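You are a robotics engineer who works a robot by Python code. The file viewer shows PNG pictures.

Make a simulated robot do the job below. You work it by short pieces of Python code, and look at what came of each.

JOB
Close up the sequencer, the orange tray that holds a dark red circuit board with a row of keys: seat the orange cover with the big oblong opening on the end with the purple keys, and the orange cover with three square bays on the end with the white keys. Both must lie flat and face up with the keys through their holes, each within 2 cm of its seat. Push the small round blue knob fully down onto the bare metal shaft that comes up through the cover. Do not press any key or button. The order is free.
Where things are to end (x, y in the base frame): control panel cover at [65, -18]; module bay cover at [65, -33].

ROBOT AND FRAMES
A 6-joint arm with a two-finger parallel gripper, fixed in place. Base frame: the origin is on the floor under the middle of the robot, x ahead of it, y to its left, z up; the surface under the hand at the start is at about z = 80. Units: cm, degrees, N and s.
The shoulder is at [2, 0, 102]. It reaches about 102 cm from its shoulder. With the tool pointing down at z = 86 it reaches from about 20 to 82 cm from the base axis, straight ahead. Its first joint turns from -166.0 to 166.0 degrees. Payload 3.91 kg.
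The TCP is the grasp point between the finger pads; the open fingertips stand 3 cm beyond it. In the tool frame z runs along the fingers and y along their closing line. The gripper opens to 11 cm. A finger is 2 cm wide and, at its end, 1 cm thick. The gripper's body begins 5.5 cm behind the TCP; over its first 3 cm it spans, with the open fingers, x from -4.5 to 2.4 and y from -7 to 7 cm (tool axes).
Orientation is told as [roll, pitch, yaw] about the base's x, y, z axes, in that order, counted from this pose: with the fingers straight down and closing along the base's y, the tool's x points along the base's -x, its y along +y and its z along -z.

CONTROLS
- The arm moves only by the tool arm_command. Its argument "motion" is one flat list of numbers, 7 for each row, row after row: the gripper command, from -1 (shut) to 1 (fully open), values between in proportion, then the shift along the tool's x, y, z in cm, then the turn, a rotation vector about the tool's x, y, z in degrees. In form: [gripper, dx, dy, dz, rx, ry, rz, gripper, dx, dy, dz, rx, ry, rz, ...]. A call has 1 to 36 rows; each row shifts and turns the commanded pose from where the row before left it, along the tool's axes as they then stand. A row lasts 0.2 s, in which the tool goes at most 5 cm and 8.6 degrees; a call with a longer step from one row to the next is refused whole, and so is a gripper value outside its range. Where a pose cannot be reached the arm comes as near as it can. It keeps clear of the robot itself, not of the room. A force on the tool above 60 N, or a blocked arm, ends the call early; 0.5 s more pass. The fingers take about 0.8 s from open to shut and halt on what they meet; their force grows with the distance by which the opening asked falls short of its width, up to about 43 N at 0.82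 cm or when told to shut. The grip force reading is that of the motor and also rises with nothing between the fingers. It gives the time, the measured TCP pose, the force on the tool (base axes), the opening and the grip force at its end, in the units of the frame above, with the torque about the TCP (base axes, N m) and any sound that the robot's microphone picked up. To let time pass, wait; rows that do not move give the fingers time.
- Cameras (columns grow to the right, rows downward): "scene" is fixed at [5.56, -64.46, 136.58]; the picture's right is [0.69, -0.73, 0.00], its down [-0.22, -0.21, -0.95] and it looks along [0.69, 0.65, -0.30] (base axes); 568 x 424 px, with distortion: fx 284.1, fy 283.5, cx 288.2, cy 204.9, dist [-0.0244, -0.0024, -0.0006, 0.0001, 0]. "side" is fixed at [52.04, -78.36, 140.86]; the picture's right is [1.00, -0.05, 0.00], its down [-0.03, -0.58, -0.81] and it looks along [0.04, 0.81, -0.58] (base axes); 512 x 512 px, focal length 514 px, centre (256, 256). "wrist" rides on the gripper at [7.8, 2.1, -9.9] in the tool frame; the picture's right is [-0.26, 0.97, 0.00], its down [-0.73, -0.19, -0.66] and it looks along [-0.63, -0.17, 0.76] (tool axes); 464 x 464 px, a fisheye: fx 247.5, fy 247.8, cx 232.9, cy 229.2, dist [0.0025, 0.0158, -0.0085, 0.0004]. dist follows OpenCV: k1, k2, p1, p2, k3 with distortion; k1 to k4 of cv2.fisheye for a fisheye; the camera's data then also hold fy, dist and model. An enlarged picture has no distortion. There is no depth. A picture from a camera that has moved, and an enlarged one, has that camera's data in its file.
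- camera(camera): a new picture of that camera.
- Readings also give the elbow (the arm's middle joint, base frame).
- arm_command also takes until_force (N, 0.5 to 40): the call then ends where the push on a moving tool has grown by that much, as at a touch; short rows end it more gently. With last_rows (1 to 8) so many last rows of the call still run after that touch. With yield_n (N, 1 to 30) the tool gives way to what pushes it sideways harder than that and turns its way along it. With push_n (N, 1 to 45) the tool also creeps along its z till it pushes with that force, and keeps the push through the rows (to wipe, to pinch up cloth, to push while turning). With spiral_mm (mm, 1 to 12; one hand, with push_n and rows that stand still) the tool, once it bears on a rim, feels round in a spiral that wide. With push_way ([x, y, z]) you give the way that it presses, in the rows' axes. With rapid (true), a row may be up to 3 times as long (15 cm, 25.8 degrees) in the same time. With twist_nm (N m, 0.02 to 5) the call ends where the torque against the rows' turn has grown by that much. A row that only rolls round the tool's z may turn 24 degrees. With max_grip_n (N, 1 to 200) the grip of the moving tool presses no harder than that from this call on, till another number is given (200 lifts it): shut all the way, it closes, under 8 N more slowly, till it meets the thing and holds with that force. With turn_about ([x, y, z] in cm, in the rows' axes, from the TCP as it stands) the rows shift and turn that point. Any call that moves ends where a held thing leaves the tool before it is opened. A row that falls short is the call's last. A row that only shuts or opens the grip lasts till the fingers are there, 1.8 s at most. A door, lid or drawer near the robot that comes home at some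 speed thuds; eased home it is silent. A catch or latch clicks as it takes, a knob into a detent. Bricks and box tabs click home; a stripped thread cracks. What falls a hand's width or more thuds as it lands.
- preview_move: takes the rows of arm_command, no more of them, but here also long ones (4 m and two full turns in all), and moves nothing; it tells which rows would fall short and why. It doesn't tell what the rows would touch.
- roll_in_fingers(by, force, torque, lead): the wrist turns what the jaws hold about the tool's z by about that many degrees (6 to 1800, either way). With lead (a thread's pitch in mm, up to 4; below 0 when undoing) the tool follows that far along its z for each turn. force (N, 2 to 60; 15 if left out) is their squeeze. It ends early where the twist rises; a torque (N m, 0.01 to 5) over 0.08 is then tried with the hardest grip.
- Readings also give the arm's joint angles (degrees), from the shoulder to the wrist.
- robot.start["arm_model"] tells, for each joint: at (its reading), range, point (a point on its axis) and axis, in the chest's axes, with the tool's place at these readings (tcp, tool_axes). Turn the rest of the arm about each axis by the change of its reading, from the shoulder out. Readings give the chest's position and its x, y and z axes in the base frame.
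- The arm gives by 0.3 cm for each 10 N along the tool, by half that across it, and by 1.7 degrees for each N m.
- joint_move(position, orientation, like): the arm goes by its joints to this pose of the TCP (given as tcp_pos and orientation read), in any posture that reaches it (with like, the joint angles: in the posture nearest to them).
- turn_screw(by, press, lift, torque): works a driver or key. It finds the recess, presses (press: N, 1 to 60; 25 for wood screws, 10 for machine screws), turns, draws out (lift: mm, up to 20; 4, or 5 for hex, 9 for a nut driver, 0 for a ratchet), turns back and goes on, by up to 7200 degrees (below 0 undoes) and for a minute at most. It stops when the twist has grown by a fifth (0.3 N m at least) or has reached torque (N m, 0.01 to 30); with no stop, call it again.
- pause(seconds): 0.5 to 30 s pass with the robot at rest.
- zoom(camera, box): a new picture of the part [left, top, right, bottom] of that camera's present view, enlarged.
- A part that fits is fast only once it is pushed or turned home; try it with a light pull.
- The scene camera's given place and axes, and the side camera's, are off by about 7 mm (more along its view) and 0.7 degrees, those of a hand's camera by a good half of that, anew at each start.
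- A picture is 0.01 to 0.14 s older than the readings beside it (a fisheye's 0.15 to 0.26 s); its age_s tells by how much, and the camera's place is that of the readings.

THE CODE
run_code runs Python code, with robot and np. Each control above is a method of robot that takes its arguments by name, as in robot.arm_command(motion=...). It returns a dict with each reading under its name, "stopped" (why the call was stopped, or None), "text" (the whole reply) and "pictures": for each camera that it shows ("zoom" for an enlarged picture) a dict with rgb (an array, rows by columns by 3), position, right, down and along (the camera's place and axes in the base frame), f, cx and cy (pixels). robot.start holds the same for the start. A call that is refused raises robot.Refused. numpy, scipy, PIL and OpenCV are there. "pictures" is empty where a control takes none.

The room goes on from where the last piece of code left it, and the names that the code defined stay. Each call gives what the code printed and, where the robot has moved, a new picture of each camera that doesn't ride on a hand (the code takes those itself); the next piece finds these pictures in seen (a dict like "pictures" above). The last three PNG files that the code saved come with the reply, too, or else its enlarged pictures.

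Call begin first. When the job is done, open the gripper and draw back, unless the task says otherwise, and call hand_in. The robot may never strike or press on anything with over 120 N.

Request:
begin()

```text
The code runs in /workdir/runs/start0.
time: 0.0
tcp_pos: [50.43, 17.08, 108.14]
orientation: [0.0, 0.0, -0.1]
ft_force: [0.1, 0.2, -0.2]
wrist_torque: [0.0, 0.01, 0.01]
width: 10.99
grip_force: 0.1
joint angles: [-19.4, 22.8, 0.0, 82.3, 0.0, 74.9, 19.4]
elbow: [14.73, 4.45, 141.76]
chest position: [-0.05, -0.1, 102.05]
chest axes: [[1.0, -0.0002, 0.0], [0.0002, 1.0, 0.0], [0.0, 0.0, 1.0]]
at 0 s; pictures: scene, side
```

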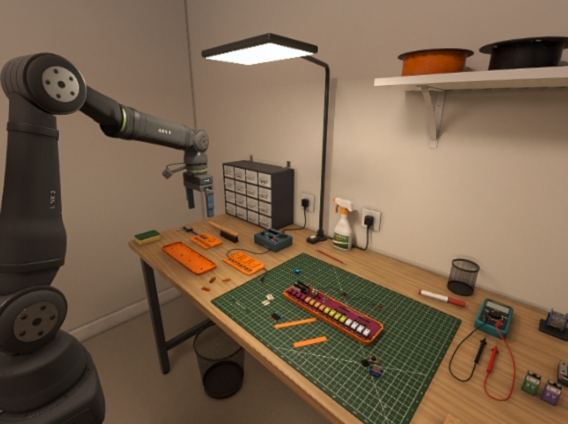

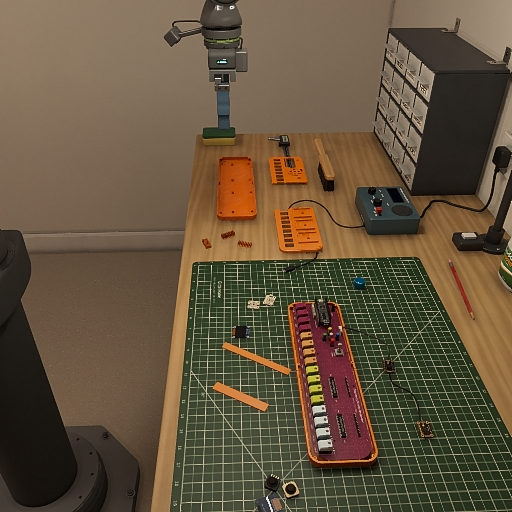

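```python
from PIL import Image
import cv2, os, json
def save(p,name): Image.fromarray(np.asarray(p['rgb']).astype(np.uint8)).save(name)
print(robot.start.keys())
print(robot.start['arm_model'])
r=robot.zoom(camera='side',box=[250,280,400,480]); z1=r['pictures']['zoom']; save(z1,'a.png')
r=robot.zoom(camera='side',box=[230,120,370,270]); z2=r['pictures']['zoom']; save(z2,'b.png')
r=robot.camera(camera='wrist'); w=r['pictures']['wrist']; save(w,'c.png')
print({k:v for k,v in w.items() if k!='rgb'})
print({k:v for k,v in z1.items() if k!='rgb'}, z1['rgb'].shape)
print(r['text'])
```

```text
dict_keys(['stopped', 'text', 'time', 'tcp_pos', 'orientation', 'ft_force', 'wrist_torque', 'width', 'grip_force', 'joint angles', 'elbow', 'chest position', 'chest axes', 'pictures', 'arm_model'])
{'at': [-19.41, 22.79, 0.0, 82.27, -0.01, 74.93, 19.42], 'range': [[-164.0, 164.0], [-84.0, 118.0], [0.0, 0.0], [2.0, 152.0], [-164.0, 164.0], [-115.0, 115.0], [-172.0, 172.0]], 'point': [[2.0, 0.0, -17.0], [2.0, 0.0, 0.0], [6.6, 1.62, 11.62], [14.74, 4.49, 39.88], [25.66, 8.33, 33.66], [50.43, 17.06, 26.59], [50.43, 17.06, 19.59]], 'axis': [[0.0, 0.0, -1.0], [-0.3323, 0.9432, 0.0], [0.0, 0.0, 0.0], [-0.3323, 0.9432, 0.0], [0.9108, 0.3208, -0.2599], [-0.3323, 0.9432, -0.0001], [0.0002, -0.0001, -1.0]], 'slides': [False, False, False, False, False, False, False], 'tcp': [50.44, 17.06, 6.09], 'tool_axes': [[-1.0, 0.0001, -0.0002], [0.0001, 1.0, -0.0001], [0.0002, -0.0001, -1.0]]}
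{'position': array([ 42.61,  19.15, 117.9 ]), 'right': array([ 2.584e-01,  9.660e-01, -4.000e-04]), 'down': array([ 0.7292, -0.1948,  0.656 ]), 'along': array([ 0.6337, -0.1698, -0.7548]), 'f': 247.5, 'cx': 232.9, 'cy': 229.2, 'fy': 247.8, 'dist': array([ 0.0025,  0.0158, -0.0085,  0.0004]), 'model': 'fisheye', 'age_s': 0.182}
{'position': array([ 52.04, -78.36, 140.86]), 'right': array([ 0.9988, -0.0498,  0.    ]), 'down': array([-0.029, -0.583, -0.812]), 'along': array([ 0.0404,  0.811 , -0.5837]), 'f': 1316.3, 'cx': 79.4, 'cy': -61.4, 'age_s': 0.055} (512, 512, 3)
taken
at 0 s; pictures: a.png, b.png, c.png
```

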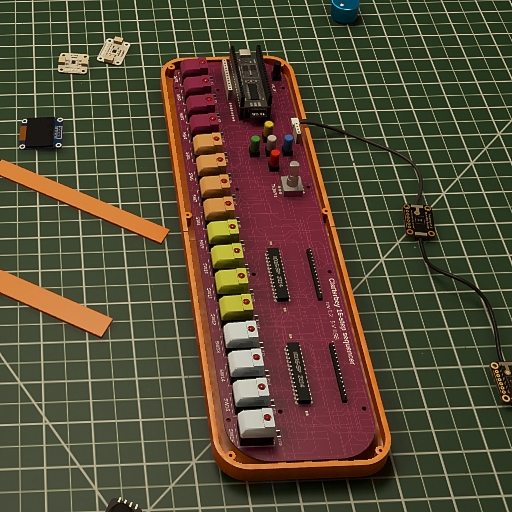

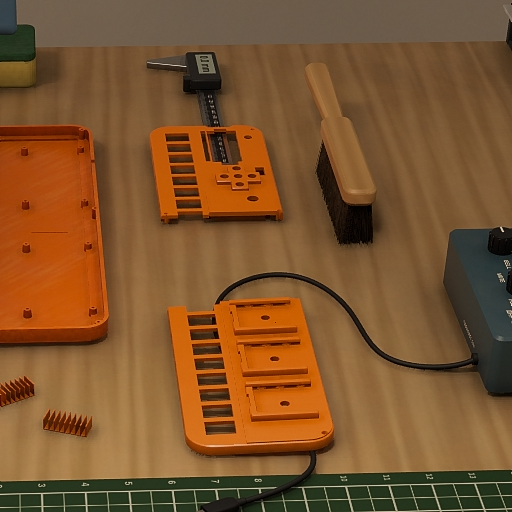

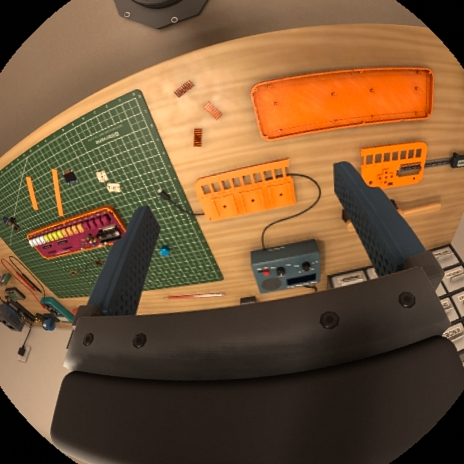

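```python
r=robot.zoom(camera='side',box=[255,125,335,205]); z1=r['pictures']['zoom']; save(z1,'a.png')
r=robot.zoom(camera='side',box=[260,190,345,275]); z2=r['pictures']['zoom']; save(z2,'b.png')
r=robot.zoom(camera='side',box=[280,270,380,370]); z3=r['pictures']['zoom']; save(z3,'c.png')
```

```text
at 0 s; pictures: a.png, b.png, c.png
```

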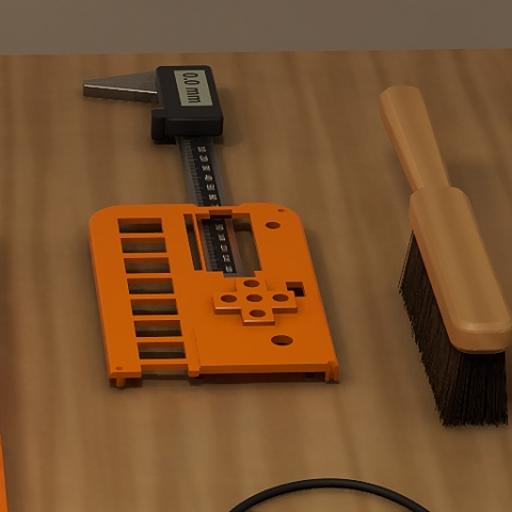

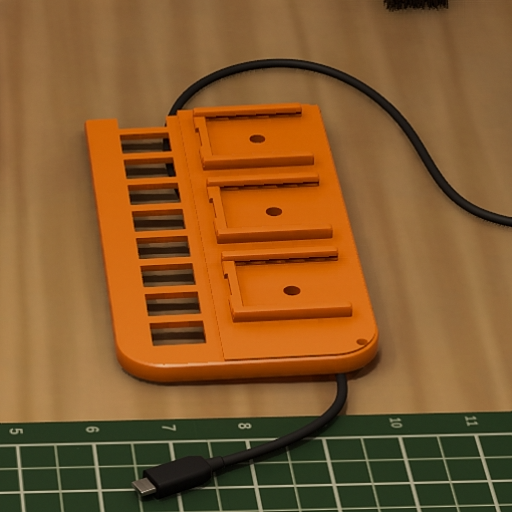

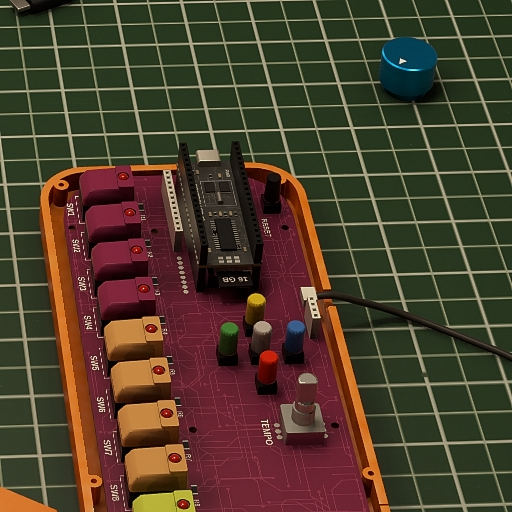

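```python
from scipy.spatial.transform import Rotation as Rot
np.set_printoptions(precision=3,suppress=True,linewidth=150)
R0=np.diag([-1.,1,-1])
def Rof(o): return Rot.from_euler('xyz',o,degrees=True).as_matrix()@R0
def oof(R): return Rot.from_matrix(R@R0).as_euler('xyz',degrees=True)
def ray(p,uv):
    uv=np.atleast_2d(np.array(uv,float))
    fx=p['f'];fy=p.get('fy',fx)
    K=np.array([[fx,0,p['cx']],[0,fy,p['cy']],[0,0,1.]])
    if p.get('model')=='fisheye':
        n=cv2.fisheye.undistortPoints(uv.reshape(-1,1,2),K,np.array(p['dist'],float).reshape(4,1)).reshape(-1,2)
    elif p.get('dist') is not None:
        n=cv2.undistortPoints(uv.reshape(-1,1,2),K,np.array(p['dist'],float)).reshape(-1,2)
    else:
        n=(uv-[p['cx'],p['cy']])/[fx,fy]
    d=n[:,:1]*np.array(p['right'])+n[:,1:]*np.array(p['down'])+np.array(p['along'])
    return d/np.linalg.norm(d,axis=1,keepdims=True)
def onz(p,uv,z):
    d=ray(p,uv);o=np.array(p['position'])
    return o+d*((z-o[2])/d[:,2])[:,None]
def proj(p,X):
    X=np.atleast_2d(np.array(X,float))-np.array(p['position'])
    c=np.stack([X@np.array(p['right']),X@np.array(p['down']),X@np.array(p['along'])],1)
    fx=p['f'];fy=p.get('fy',fx)
    if p.get('model')=='fisheye':
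        r=np.hypot(c[:,0],c[:,1]);th=np.arctan2(r,c[:,2]);k=p['dist']
        td=th*(1+k[0]*th**2+k[1]*th**4+k[2]*th**6+k[3]*th**8)
        n=c[:,:2]*(td/np.maximum(r,1e-9))[:,None]
    else:
        n=c[:,:2]/c[:,2:]
        if p.get('dist') is not None:
            k=p['dist'];r2=(n**2).sum(1,keepdims=True)
            x,y=n[:,:1],n[:,1:]
            n=n*(1+k[0]*r2+k[1]*r2**2+k[4]*r2**3)+np.hstack([2*k[2]*x*y+k[3]*(r2+2*x*x),k[2]*(r2+2*y*y)+2*k[3]*x*y])
    return n*[fx,fy]+[p['cx'],p['cy']]
def tri(obs):
    A=np.zeros((3,3));b=np.zeros(3)
    for p,uv in obs:
        d=ray(p,uv)[0];M=np.eye(3)-np.outer(d,d);A+=M;b+=M@np.array(p['position'])
    X=np.linalg.solve(A,b)
    res=[float(np.linalg.norm(np.cross(X-np.array(p['position']),ray(p,uv)[0]))) for p,uv in obs]
    return X,np.round(res,3)
print('ctrl cover',onz(z1,[[92,212],[295,205],[337,365],[108,372]],81))
print('bay cover',onz(z2,[[86,120],[318,105],[378,350],[120,365]],81))
print('knob',onz(z3,[[408,55]],81.5))
print('shaft',onz(z3,[[307,378]],84))
print('tray',onz(seen['side'] if 'seen' in globals() and seen else robot.start['pictures']['side'],[[289,304],[337,302],[378,458],[311,463]],81.5))
S={'pos':np.array(robot.start['tcp_pos']),'o':np.array(robot.start['orientation']),'g':1.0}
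print(help(robot.zoom) if False else '')
```

```text
ctrl cover [[62.07  50.067 81.   ]
 [70.748 50.329 81.   ]
 [70.62  35.731 81.   ]
 [61.665 35.595 81.   ]]
bay cover [[61.238 22.573 81.   ]
 [70.16  23.249 81.   ]
 [69.909  6.889 81.   ]
 [61.113  6.444 81.   ]]
knob [[74.957 -4.692 81.5  ]]
shaft [[ 67.668 -23.006  84.   ]]
tray [[ 61.202 -10.55   81.5  ]
 [ 69.689 -10.439  81.5  ]
 [ 69.531 -40.867  81.5  ]
 [ 60.877 -41.139  81.5  ]]
at 0 s; pictures: none, as the robot has not moved
```

```python
import pickle
LAST={'r':robot.start}
def upd(r):
    LAST['r']=r;S['pos']=np.array(r['tcp_pos']);S['o']=np.array(r['orientation']);return r
def brief(r):
    print('t',r['time'],'pos',r['tcp_pos'],'o',r['orientation'],'F',r['ft_force'],'T',r['wrist_torque'],'w',r['width'],'gf',r['grip_force'],'stop',r['stopped'])
def rows_to(pos,o,g,step=3.5,astep=7.0,p0=None,Ra=None):
    p0=S['pos'] if p0 is None else p0
    Ra=Rof(S['o']) if Ra is None else Ra
    Rb=Rof(o);pos=np.array(pos,float)
    rv=Rot.from_matrix(Ra.T@Rb).as_rotvec(degrees=True)
    n=int(max(1,np.ceil(np.linalg.norm(pos-p0)/step),np.ceil(np.linalg.norm(rv)/astep)))
    rows=[];R=Ra.copy();dR=Rot.from_rotvec(rv/n,degrees=True).as_matrix()
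    for i in range(n):
        rows.append([g]+list(R.T@((pos-p0)/n))+list(rv/n));R=R@dR
    return rows
def run(rows,**k):
    r=None
    for i in range(0,len(rows),36):
        r=upd(robot.arm_command(motion=[float(v) for row in rows[i:i+36] for v in row],**k))
        if r['stopped']: break
    return r
def go(pos,o=None,g=None,step=3.5,astep=7.0,quiet=False,**k):
    if g is not None:S['g']=g
    o=S['o'] if o is None else o
    r=run(rows_to(pos,o,S['g'],step,astep),**k)
    if not quiet or r['stopped']: brief(r)
    return r
VIEWS=[]
def snap(tag=''):
    r=robot.camera(camera='wrist');p=r['pictures']['wrist']
    p=dict(p);p['tcp']=S['pos'].copy();p['o']=S['o'].copy();p['tag']=tag
    VIEWS.append(p);return p
def wz(box,tag=''):
    r=robot.zoom(camera='wrist',box=[int(b) for b in box]);p=dict(r['pictures']['zoom'])
    p['tcp']=S['pos'].copy();p['o']=S['o'].copy();p['tag']=tag;p['box']=box
    return p
def wzat(X,half,tag=''):
    w=VIEWS[-1];u,v=proj(w,X)[0]
    u=np.clip(u,half,464-half);v=np.clip(v,half,464-half)
    return wz([round(u-half),round(v-half),round(u+half),round(v+half)],tag)
r=go([60,30,102],[0,0,0])
w=snap('a');save(w,'a.png')
z=wzat([66,43,81],60);save(z,'b.png');print({k:v for k,v in z.items() if k!='rgb'},z['rgb'].shape)
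z=wzat([66,15,81],60);save(z,'c.png')
print(r['text'])
```

```text
t 1.5 pos [60.06, 29.99, 101.92] o [-0.1, 0.1, -0.1] F [-0.2, 0.2, 0.8] T [0.0, 0.03, 0.04] w 10.99 gf 0.1 stop None
{'position': array([ 52.14,  32.27, 111.66]), 'right': array([ 0.258,  0.966, -0.002]), 'down': array([ 0.731, -0.194,  0.654]), 'along': array([ 0.632, -0.171, -0.756]), 'f': 638.1, 'cx': -112.8, 'cy': 533.4, 'age_s': 0.189, 'tcp': array([ 60.06,  29.99, 101.92]), 'o': array([-0.1,  0.1, -0.1]), 'tag': '', 'box': [276, 80, 396, 200]} (464, 464, 3)
time: 1.5
tcp_pos: [60.06, 29.99, 101.92]
orientation: [-0.1, 0.1, -0.1]
ft_force: [-0.2, 0.2, 0.8]
wrist_torque: [0.0, 0.03, 0.04]
width: 10.99
grip_force: 0.1
joint angles: [-27.4, 44.1, 0.0, 58.9, -0.1, 77.1, 27.4]
elbow: [25.86, 12.48, 134.15]
joints allow a turn about the tool's z of: [140.0, -200.0]
chest position: [-0.04, -0.1, 102.05]
chest axes: [[1.0, 0.0, -0.0001], [0.0, 1.0, -0.0001], [0.0001, 0.0001, 1.0]]
at 2 s; pictures: scene, side, a.png, b.png, c.png
```

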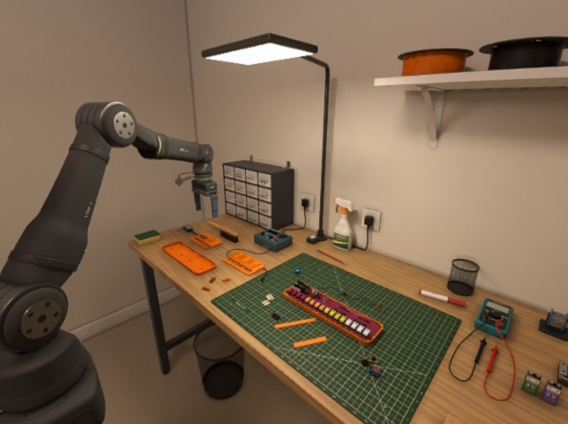

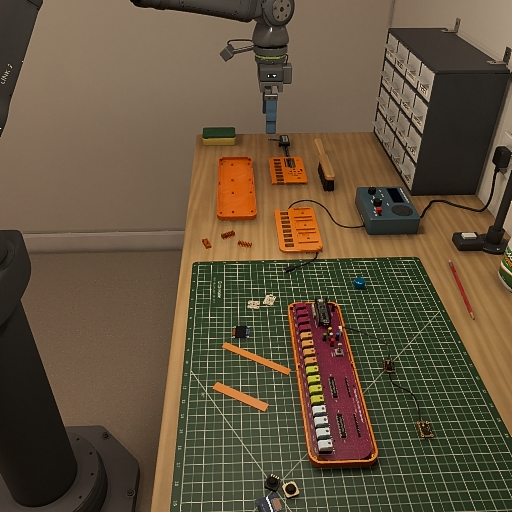

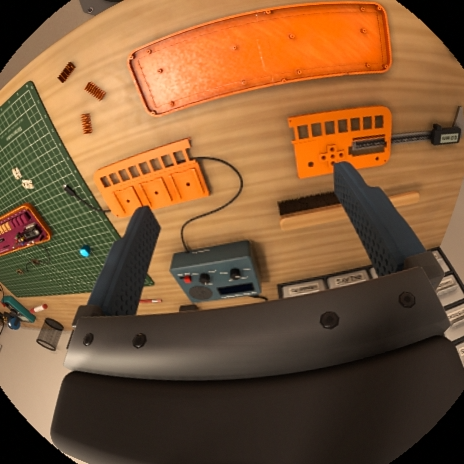

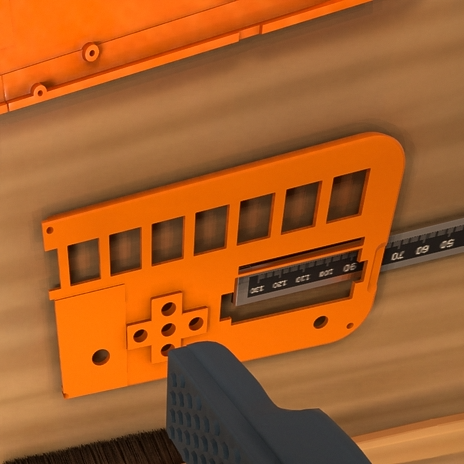

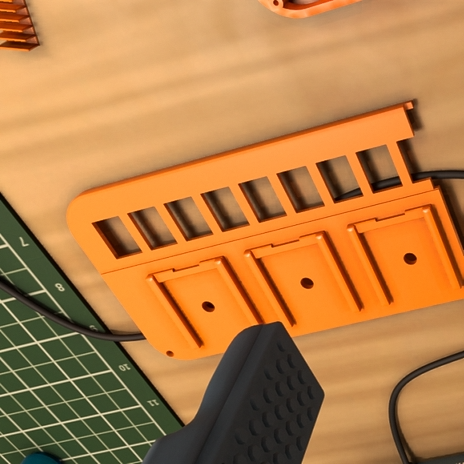

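```python
ZS=[]
def survey(tag,pts,half=55):
    w=snap(tag)
    out=[]
    for X in pts:
        z=wzat(X,half,tag);z['vi']=len(VIEWS)-1;ZS.append(z);out.append(z)
    return w,out
def montage(ps,name,cols=2):
    ims=[np.asarray(p['rgb'] if isinstance(p,dict) else p).astype(np.uint8) for p in ps]
    h=max(i.shape[0] for i in ims);w=max(i.shape[1] for i in ims)
    rows=int(np.ceil(len(ims)/cols));M=np.zeros((rows*h,cols*w,3),np.uint8)
    for k,i in enumerate(ims):M[k//cols*h:k//cols*h+i.shape[0],k%cols*w:k%cols*w+i.shape[1]]=i
    Image.fromarray(M).save(name)
TP=[[65.3,-15,82],[65.3,-25.5,82],[65.3,-36,82]]
go([66,-22,98],[0,0,0])
w,zs=survey('tray0',TP);montage([w]+zs,'a.png')
go([67.4,-16,96],[0,0,90])
w,zs=survey('tray90',TP);montage([w]+zs,'b.png')
```

```text
t 5.0 pos [66.16, -22.0, 97.98] o [0.1, 0.0, -0.1] F [0.0, -0.2, -0.4] T [0.04, -0.01, -0.01] w 10.99 gf 0.2 stop None
t 8.1 pos [67.35, -15.99, 96.0] o [-0.2, -0.2, 90.5] F [0.3, 0.2, -0.5] T [0.0, 0.01, 0.02] w 10.99 gf 0.0 stop None
at 8 s; pictures: scene, side, a.png, b.png
```

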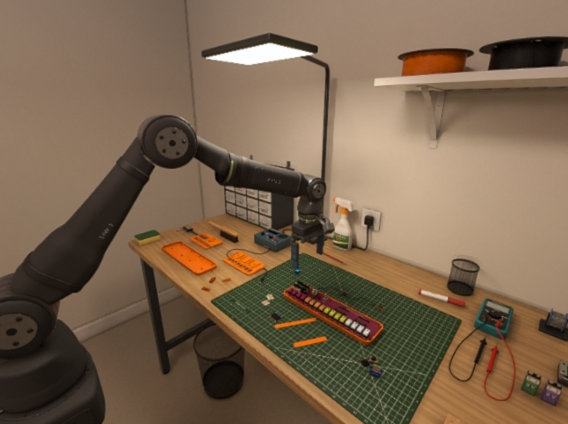

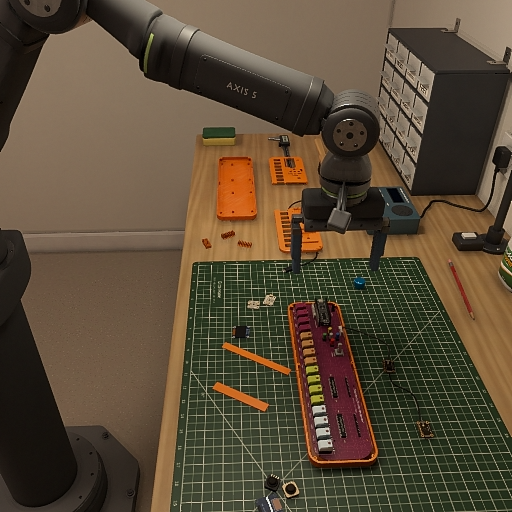

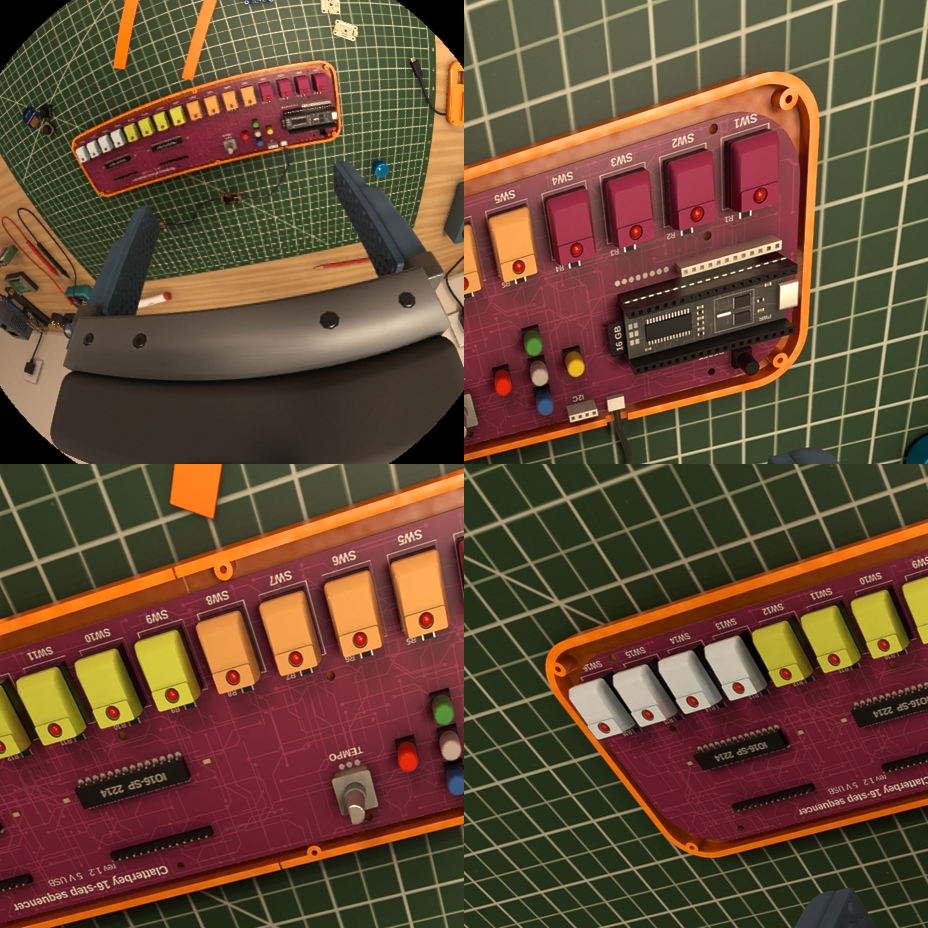

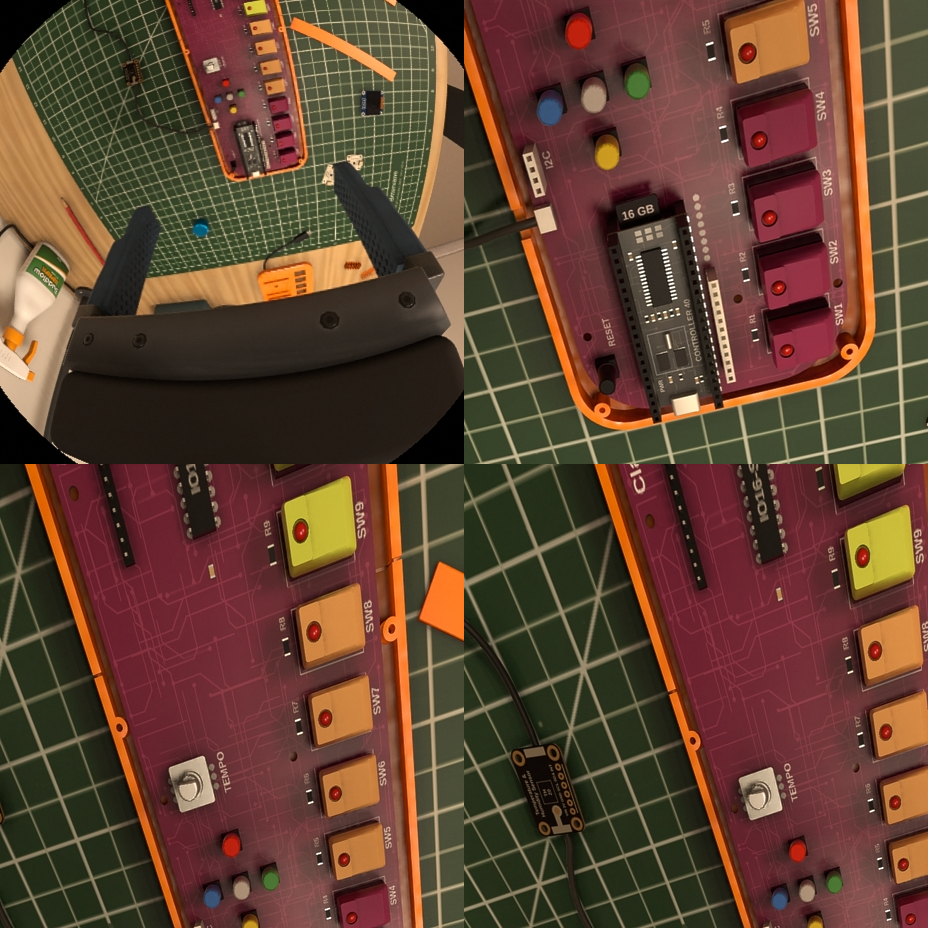

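```python
go([67.4,-29,95],[0,0,90])
w,zs=survey('tray90b',TP)
go([67.4,-22,94],[0,0,45])
w,zs=survey('tray45',TP)
go([74,-25,95],[0,0,0])
w,zs=survey('tray0b',TP);montage([w]+zs,'a.png')
go([66,-30,95],[0,0,-45])
w,zs=survey('tray-45',TP)
go([63.2,-36,95],[0,0,-90])
w,zs=survey('tray-90a',TP);montage([w]+zs,'b.png')
go([63.2,-20,95],[0,0,-90])
w,zs=survey('tray-90b',TP);montage([w]+zs,'c.png')
```

```text
t 9.3 pos [67.34, -28.99, 95.12] o [0.1, -0.1, 89.9] F [0.4, -0.8, -0.4] T [0.0, 0.02, 0.01] w 10.99 gf 0.0 stop None
t 11.1 pos [67.36, -22.11, 94.0] o [-0.4, 0.4, 45.1] F [0.0, -0.3, 0.3] T [0.04, 0.02, 0.04] w 10.99 gf 0.0 stop None
t 13.0 pos [74.04, -24.92, 95.09] o [0.1, 0.0, -0.2] F [0.1, -0.1, 0.2] T [0.0, 0.01, -0.01] w 10.99 gf 0.0 stop None
t 14.8 pos [66.11, -30.04, 94.81] o [0.3, 0.3, -45.1] F [0.7, -0.5, 0.1] T [-0.01, 0.02, -0.02] w 10.99 gf 0.0 stop None
t 16.7 pos [63.26, -36.04, 94.95] o [0.0, -0.2, -89.5] F [1.2, -0.2, 0.1] T [-0.01, -0.02, -0.01] w 10.99 gf 0.1 stop None
t 18.2 pos [63.18, -19.84, 95.17] o [0.1, -0.4, -90.2] F [0.2, 0.0, -1.5] T [-0.05, 0.03, 0.0] w 10.99 gf 0.0 stop None
at 18 s; pictures: scene, side, a.png, b.png, c.png
```

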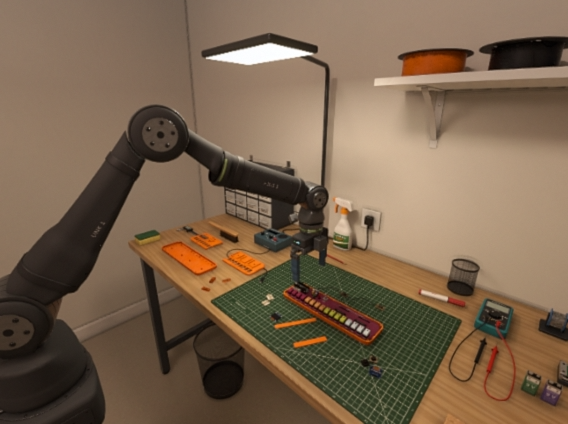

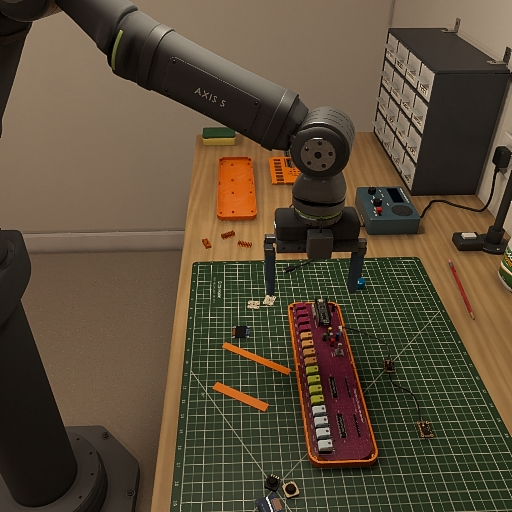

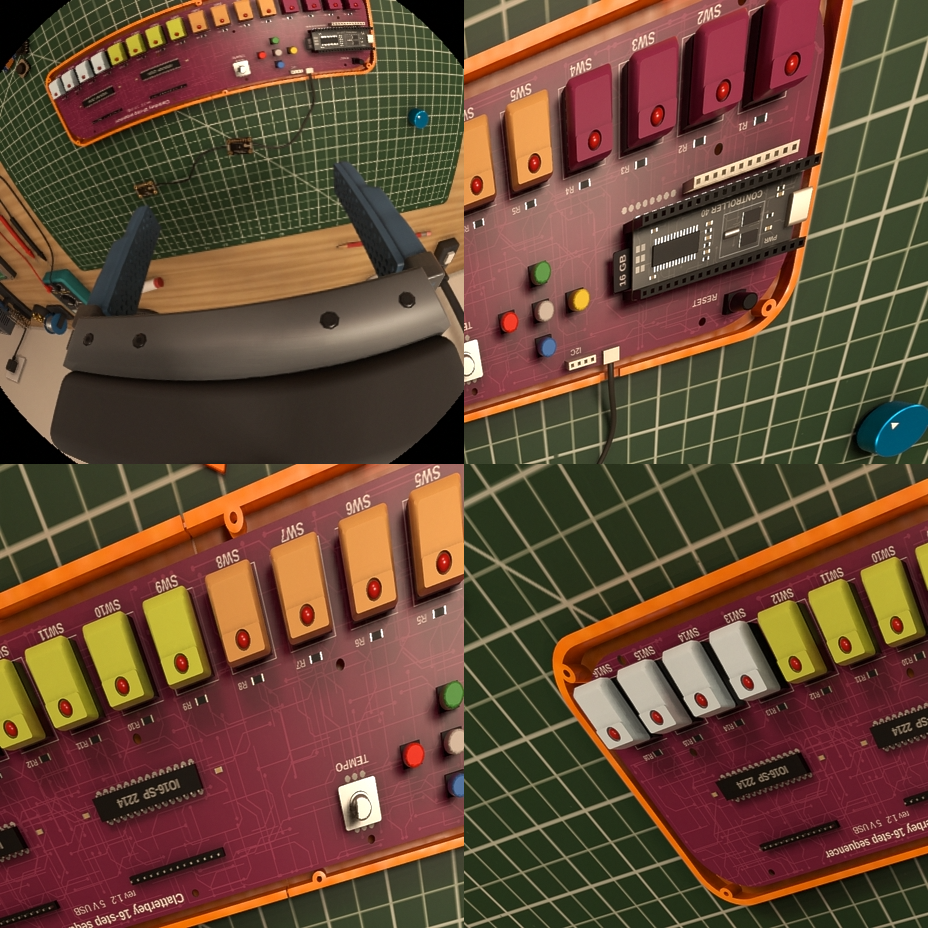

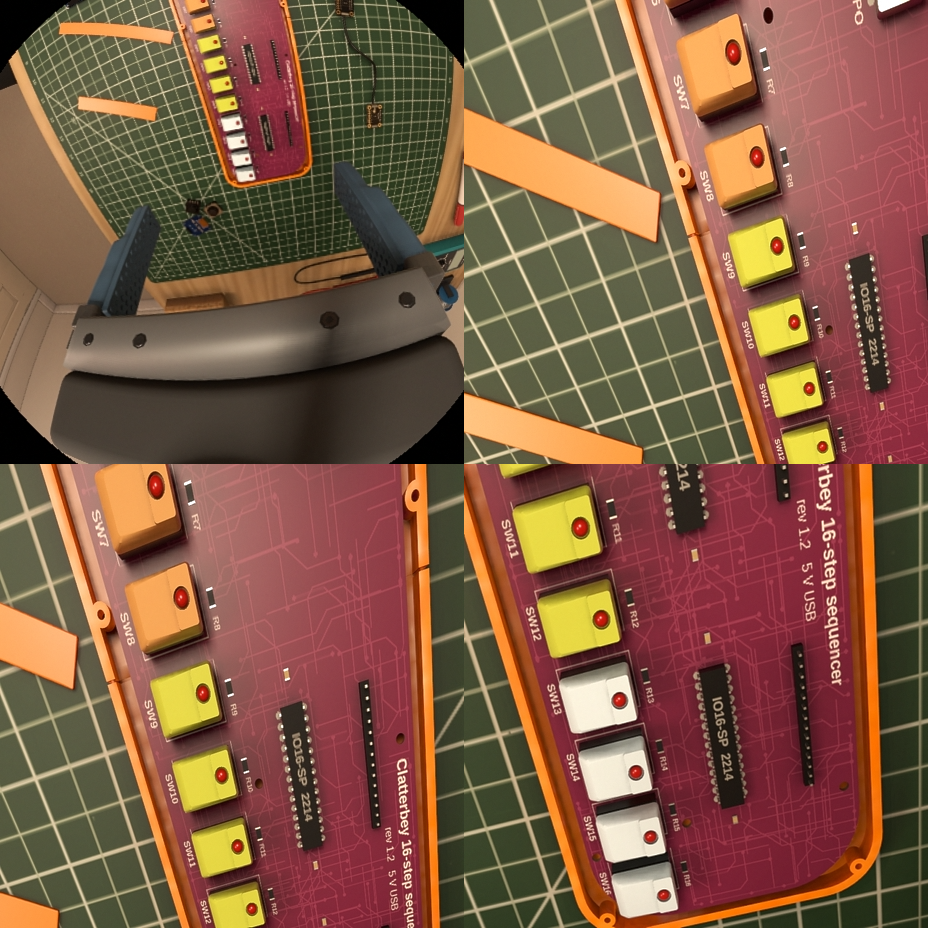

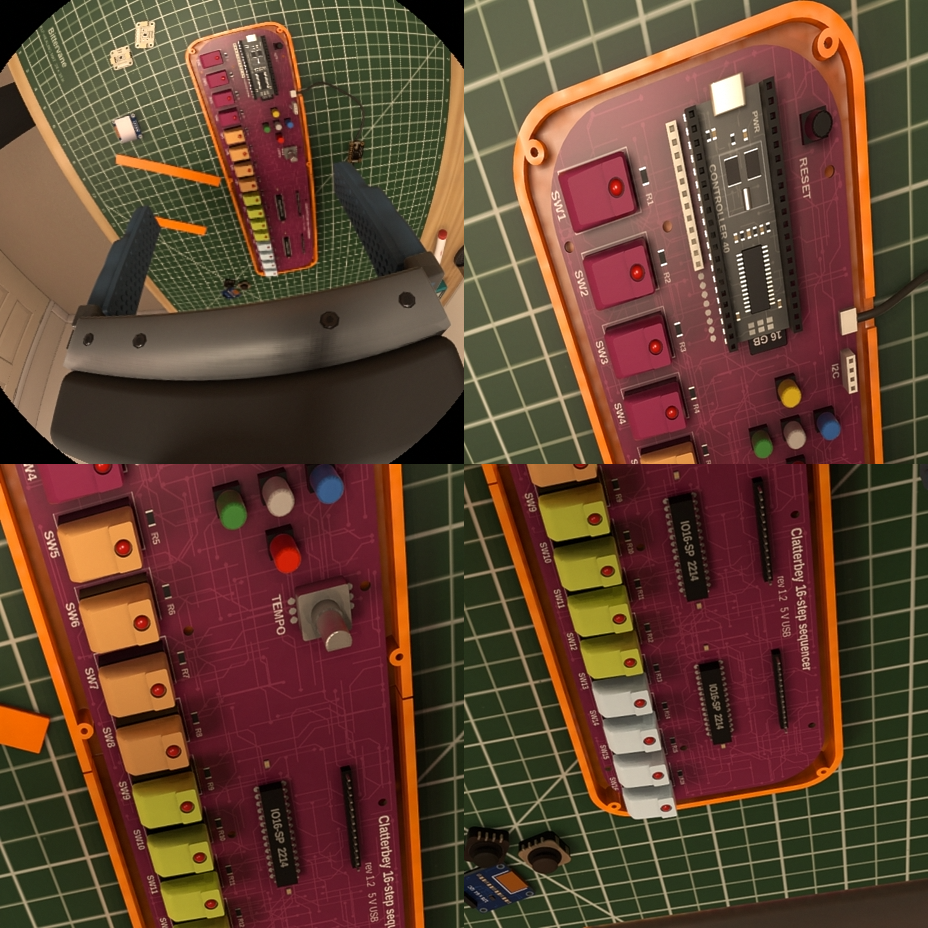

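```python
def tilt_o(yaw,ax,ang):
    R=Rof([0,0,yaw]);v=np.zeros(3);v[ax]=ang
    return oof(R@Rot.from_rotvec(v,degrees=True).as_matrix())
for o in [tilt_o(-90,1,30),tilt_o(-90,1,-20),tilt_o(-90,0,25),tilt_o(-90,0,-25)]:
    R=Rof(o);print(o,'z',R[:,2],'cam',R@[7.8,2.1,-9.9],'look',R@[-0.63,-0.17,0.76])
go([64,-25,96],tilt_o(-90,1,30));w,zs=survey('t1',TP);montage([w]+zs,'a.png')
go([62,-24,96],tilt_o(-90,0,25));w,zs=survey('t2',TP);montage([w]+zs,'b.png')
go([66,-24,96],tilt_o(-90,0,-25));w,zs=survey('t3',TP);montage([w]+zs,'c.png')
go([63.2,-24,96],[0,0,-90]);w,zs=survey('t4',TP)
```

```text
[  0.  30. -90.] z [ 0.     0.5   -0.866] cam [ 2.1    1.805 12.474] look [-0.17  -0.166 -0.973]
[  0. -20. -90.] z [ 0.    -0.342 -0.94 ] cam [ 2.1   10.716  6.635] look [-0.17  -0.852 -0.499]
[-25.   0. -90.] z [-0.423 -0.    -0.906] cam [6.087 7.8   8.085] look [-0.475 -0.63  -0.617]
[ 25.   0. -90.] z [ 0.423  0.    -0.906] cam [-2.281  7.8    9.86 ] look [ 0.167 -0.63  -0.761]
t 19.6 pos [63.97, -25.22, 95.88] o [0.0, 30.3, -90.1] F [-0.9, -0.3, -0.3] T [0.02, -0.03, 0.0] w 10.99 gf 0.1 stop None
t 21.1 pos [62.01, -23.9, 95.93] o [-25.1, 0.1, -90.2] F [-0.2, -0.3, -0.5] T [-0.02, 0.03, 0.02] w 10.99 gf 0.1 stop None
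t 23.1 pos [66.05, -24.04, 96.08] o [25.0, 0.1, -89.7] F [-0.5, -0.3, -0.4] T [0.03, -0.01, 0.02] w 10.99 gf 0.0 stop None
t 24.3 pos [63.17, -23.98, 96.04] o [0.3, 0.0, -90.2] F [0.0, -1.5, -0.5] T [-0.01, -0.03, 0.02] w 10.99 gf 0.1 stop None
at 24 s; pictures: scene, side, a.png, b.png, c.png
```

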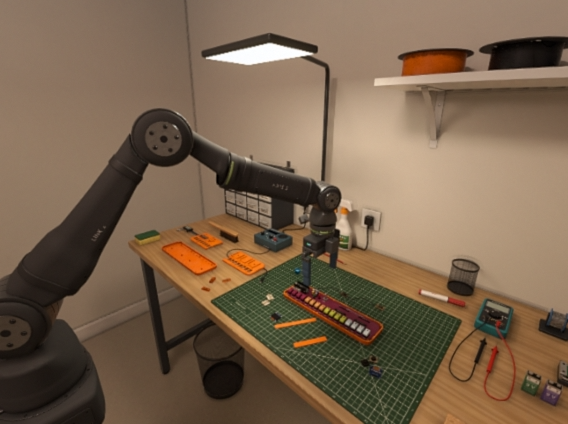

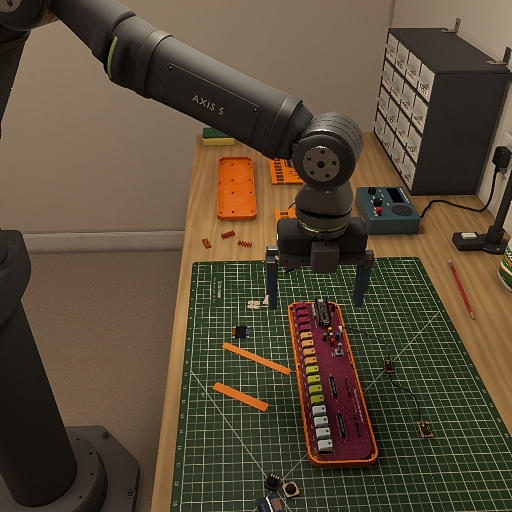

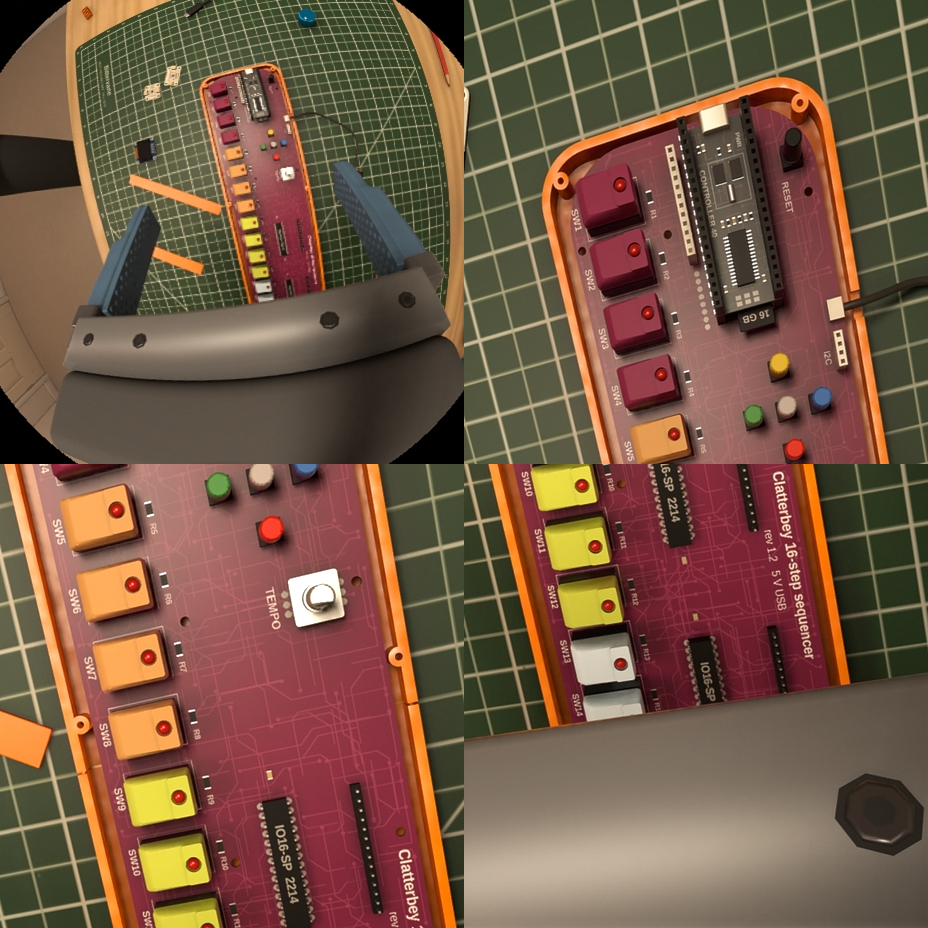

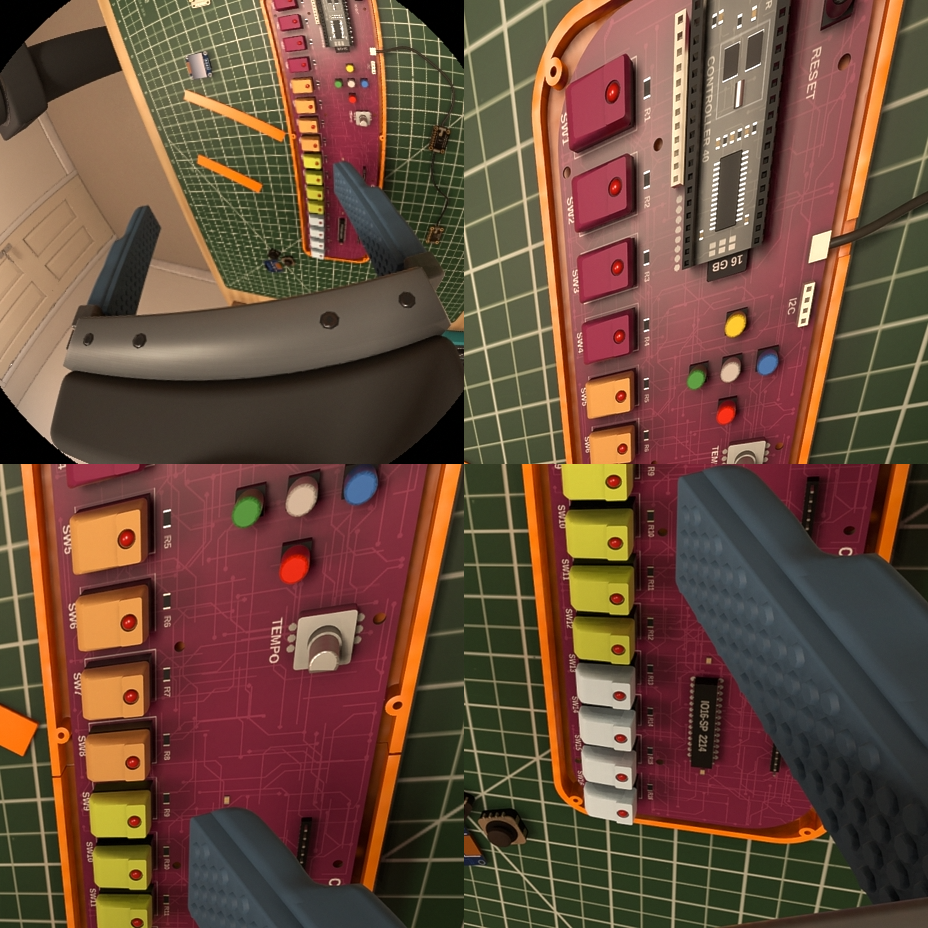

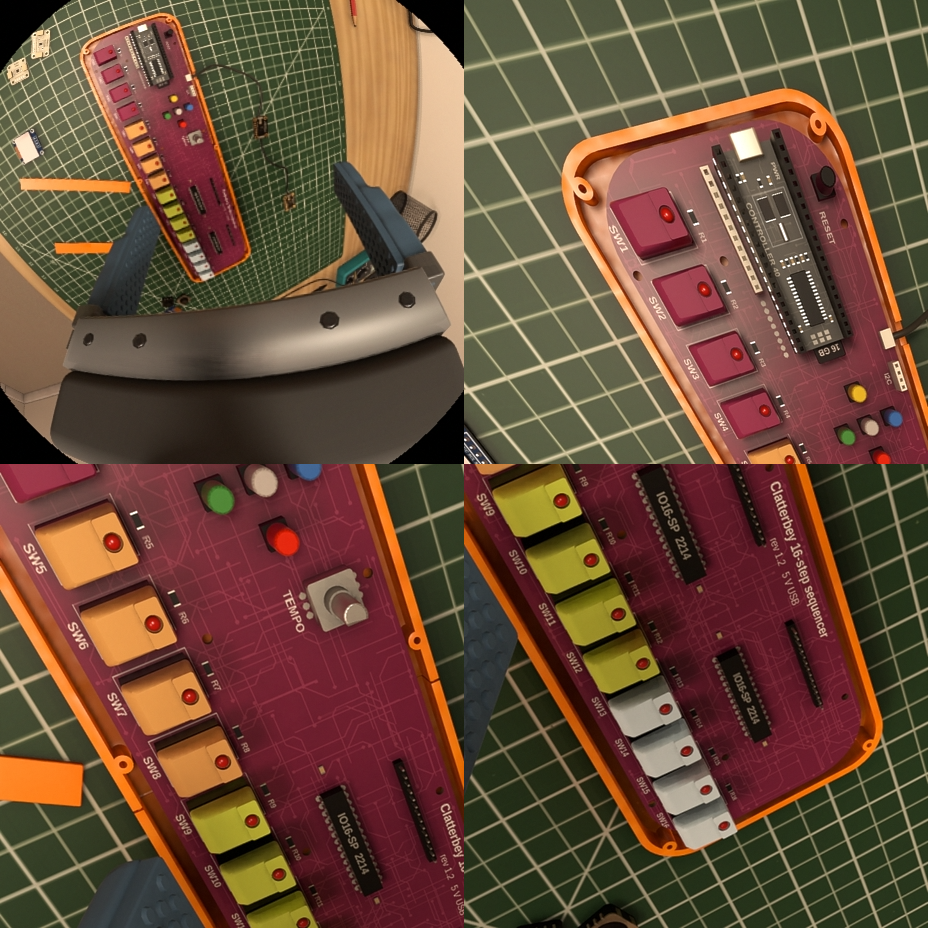

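```python
def ortho(p,z,x0,x1,y0,y1,res=0.025):
    # picture: columns = +x, rows = -y (seen from above)
    xs=np.arange(x0,x1,res);ys=np.arange(y1,y0,-res)
    X,Y=np.meshgrid(xs,ys)
    uv=proj(p,np.stack([X.ravel(),Y.ravel(),np.full(X.size,z)],1)).astype(np.float32)
    mx=uv[:,0].reshape(X.shape);my=uv[:,1].reshape(X.shape)
    im=cv2.remap(np.asarray(p['rgb']).astype(np.uint8),mx,my,cv2.INTER_CUBIC)
    h,w=p['rgb'].shape[:2]
    m=(mx>2)&(mx<w-3)&(my>2)&(my<h-3)
    return im,m
sift=cv2.SIFT_create(contrastThreshold=0.02)
F=[]
x0,x1,y0,y1,res=60,71,-42,-9,0.025
for z in ZS:
    im,m=ortho(z,81.0,x0,x1,y0,y1,res)
    m=cv2.erode(m.astype(np.uint8),np.ones((15,15),np.uint8))
    g=cv2.cvtColor(im,cv2.COLOR_RGB2GRAY)
    kp=sift.detect(g,m)
    u={}
    for k in kp:
        k.angle=0;u[(round(k.pt[0],1),round(k.pt[1],1))]=k
    kp,d=sift.compute(g,list(u.values()))
    P=np.array([[x0+k.pt[0]*res,y1-k.pt[1]*res,81.0] for k in kp])
    F.append((P,proj(z,P),d,np.array([k.size for k in kp])))
print([len(f[0]) for f in F])
pairs=[]
for i in range(len(ZS)):
    for j in range(i+1,len(ZS)):
        if ZS[i]['vi']==ZS[j]['vi']:continue
        Pi,ui,di,si=F[i];Pj,uj,dj,sj=F[j]
        D=np.linalg.norm(Pi[:,None,:2]-Pj[None,:,:2],axis=2)
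        dd=np.sqrt(np.maximum((di**2).sum(1)[:,None]+(dj**2).sum(1)[None]-2*di@dj.T,0))
        dd[D>1.2]=1e4
        b=dd.argmin(1);bb=dd.argmin(0);s=np.sort(dd,1)
        for a in range(len(Pi)):
            if bb[b[a]]==a and s[a,0]<220 and s[a,0]<0.65*s[a,1] and si[a]<14:
                pairs.append((i,a,j,b[a]))
print(len(pairs))
```

```text
[1361, 1592, 1437, 1029, 712, 661, 1527, 1038, 828, 1136, 782, 1080, 1058, 1259, 1323, 1054, 1006, 1260, 845, 1079, 1321, 898, 1357, 1503, 1133, 1082, 1222, 1031, 851, 1017, 1112, 1118, 1456, 946, 1193, 1391]
54644
at 24 s; pictures: none, as the robot has not moved
```

```python
from scipy.optimize import least_squares
par={}
def find(a):
    while par.setdefault(a,a)!=a:
        par[a]=par[par[a]];a=par[a]
    return a
for i,a,j,b in pairs: par[find((i,a))]=find((j,b))
tr={}
for k in list(par): tr.setdefault(find(k),[]).append(k)
tracks=[t for t in tr.values() if len(set(i for i,a in t))==len(t) and len(set(ZS[i]['vi'] for i,a in t))>=5]
print(len(tracks))
def camR(p):
    M=np.stack([p['right'],p['down'],p['along']],1);U,_,Vt=np.linalg.svd(M);return U@Vt
ti=[];zi=[];dc=[]
for k,t in enumerate(tracks):
    for i,a in t:
        z=ZS[i];uv=F[i][1][a];n=np.array([(uv[0]-z['cx'])/z['f'],(uv[1]-z['cy'])/z['f'],1]);ti.append(k);zi.append(i);dc.append(n/np.linalg.norm(n))
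ti=np.array(ti);zi=np.array(zi);dc=np.array(dc)
vis=sorted(set(z['vi'] for z in ZS));vmap={v:k for k,v in enumerate(vis)}
vi=np.array([vmap[ZS[i]['vi']] for i in zi])
CR=np.array([camR(VIEWS[v]) for v in vis]);CP=np.array([VIEWS[v]['position'] for v in vis])
W=np.ones(len(ti))
def ba_eval(x,per):
    dR=Rot.from_rotvec(x[3:6],degrees=True).as_matrix()
    R=CR@dR;P=CP+CR@x[:3]
    if per:
        e=x[6:].reshape(-1,6);R=Rot.from_rotvec(e[:,3:],degrees=True).as_matrix()@R;P=P+e[:,:3]
    d=np.einsum('nij,nj->ni',R[vi],dc);o=P[vi]
    M=(np.eye(3)[None]-d[:,:,None]*d[:,None,:])
    A=np.zeros((len(tracks),3,3))+1e-9*np.eye(3);b=np.zeros((len(tracks),3))
    np.add.at(A,ti,M*W[:,None,None]);np.add.at(b,ti,np.einsum('nij,nj->ni',M,o)*W[:,None])
    X=np.linalg.solve(A,b[...,None])[...,0]
    r=np.einsum('nij,nj->ni',M,X[ti]-o)
    return r,X
def f1(x): return (ba_eval(x,False)[0]*np.sqrt(W)[:,None]).ravel()
x=np.zeros(6)
for it in range(5):
    x=least_squares(f1,x).x
    r,X=ba_eval(x,False);e=np.linalg.norm(r,axis=1);W=1/(1+(e/0.05)**2)
    print(x,np.median(e))
x1=x.copy()
def f2(x):
    e=x[6:].reshape(-1,6)
    return np.concatenate([(ba_eval(x,True)[0]*np.sqrt(W)[:,None]).ravel()/0.03,(e[:,:3]/0.03).ravel(),(e[:,3:]/0.08).ravel()])
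x=np.concatenate([x1,np.zeros(6*len(vis))])
for it in range(3):
    x=least_squares(f2,x,max_nfev=4).x
    r,X=ba_eval(x,True);e=np.linalg.norm(r,axis=1);W=1/(1+(e/0.02)**2)
    print(x[:6],np.median(e))
print(x[6:].reshape(-1,6));x2=x.copy()
print(np.histogram(X[:,2],bins=np.arange(79.4,84,0.1)))
```

```text
1200
[-0.543 -0.008  0.115 -0.161  0.291 -0.093] 0.134146600140997
[-0.521  0.032  0.195 -0.062  0.248 -0.149] 0.1079398526608478
[-0.498  0.027  0.224 -0.079  0.198 -0.165] 0.09728440121201089
[-0.495  0.027  0.23  -0.09   0.182 -0.152] 0.09332227968727738
[-0.5    0.029  0.227 -0.103  0.182 -0.133] 0.09241108950940168
[-0.477 -0.17   0.393 -0.113  0.311 -0.301] 0.009848095055714077
[-0.475 -0.238  0.464 -0.069  0.321 -0.382] 0.006405597960232091
[-0.479 -0.275  0.486 -0.088  0.329 -0.385] 0.005740424679346297
[[-0.069  0.141  0.219  0.061 -0.053 -0.117]
 [-0.047 -0.099 -0.003 -0.166  0.127 -0.645]
 [ 0.037  0.238  0.019  0.292 -0.081 -0.277]
 [ 0.03  -0.23  -0.112 -0.311 -0.017  0.414]
 [ 0.002 -0.001 -0.035  0.04  -0.069  0.54 ]
 [-0.044 -0.068  0.003 -0.017 -0.005  0.305]
 [ 0.02  -0.06  -0.067 -0.086 -0.021  0.236]
 [-0.026 -0.042 -0.105 -0.027 -0.008 -0.125]
 [ 0.049  0.066 -0.125 -0.363  0.107 -0.127]
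 [ 0.027 -0.073  0.069  0.49  -0.222 -0.155]
 [-0.057  0.093  0.111  0.182  0.692  0.008]
 [ 0.078  0.035  0.025 -0.15  -0.568 -0.166]]
(array([  2,   0,   0,   0,   0,   0,   1,  20,   9,   3,   3,   1,   2,   1,   4,   0,   3,   1,   0,   2, 496, 373,  17,   7,  29,  90,   6,   0,
         3,   6,  13,  12,   0,  43,  37,   9,   1,   1,   0,   0,   0,   0,   0,   1,   0]), array([79.4, 79.5, 79.6, 79.7, 79.8, 79.9, 80. , 80.1, 80.2, 80.3, 80.4, 80.5, 80.6, 80.7, 80.8, 80.9, 81. , 81.1, 81.2, 81.3, 81.4, 81.5, 81.6,
       81.7, 81.8, 81.9, 82. , 82.1, 82.2, 82.3, 82.4, 82.5, 82.6, 82.7, 82.8, 82.9, 83. , 83.1, 83.2, 83.3, 83.4, 83.5, 83.6, 83.7, 83.8, 83.9]))
at 24 s; pictures: none, as the robot has not moved
```

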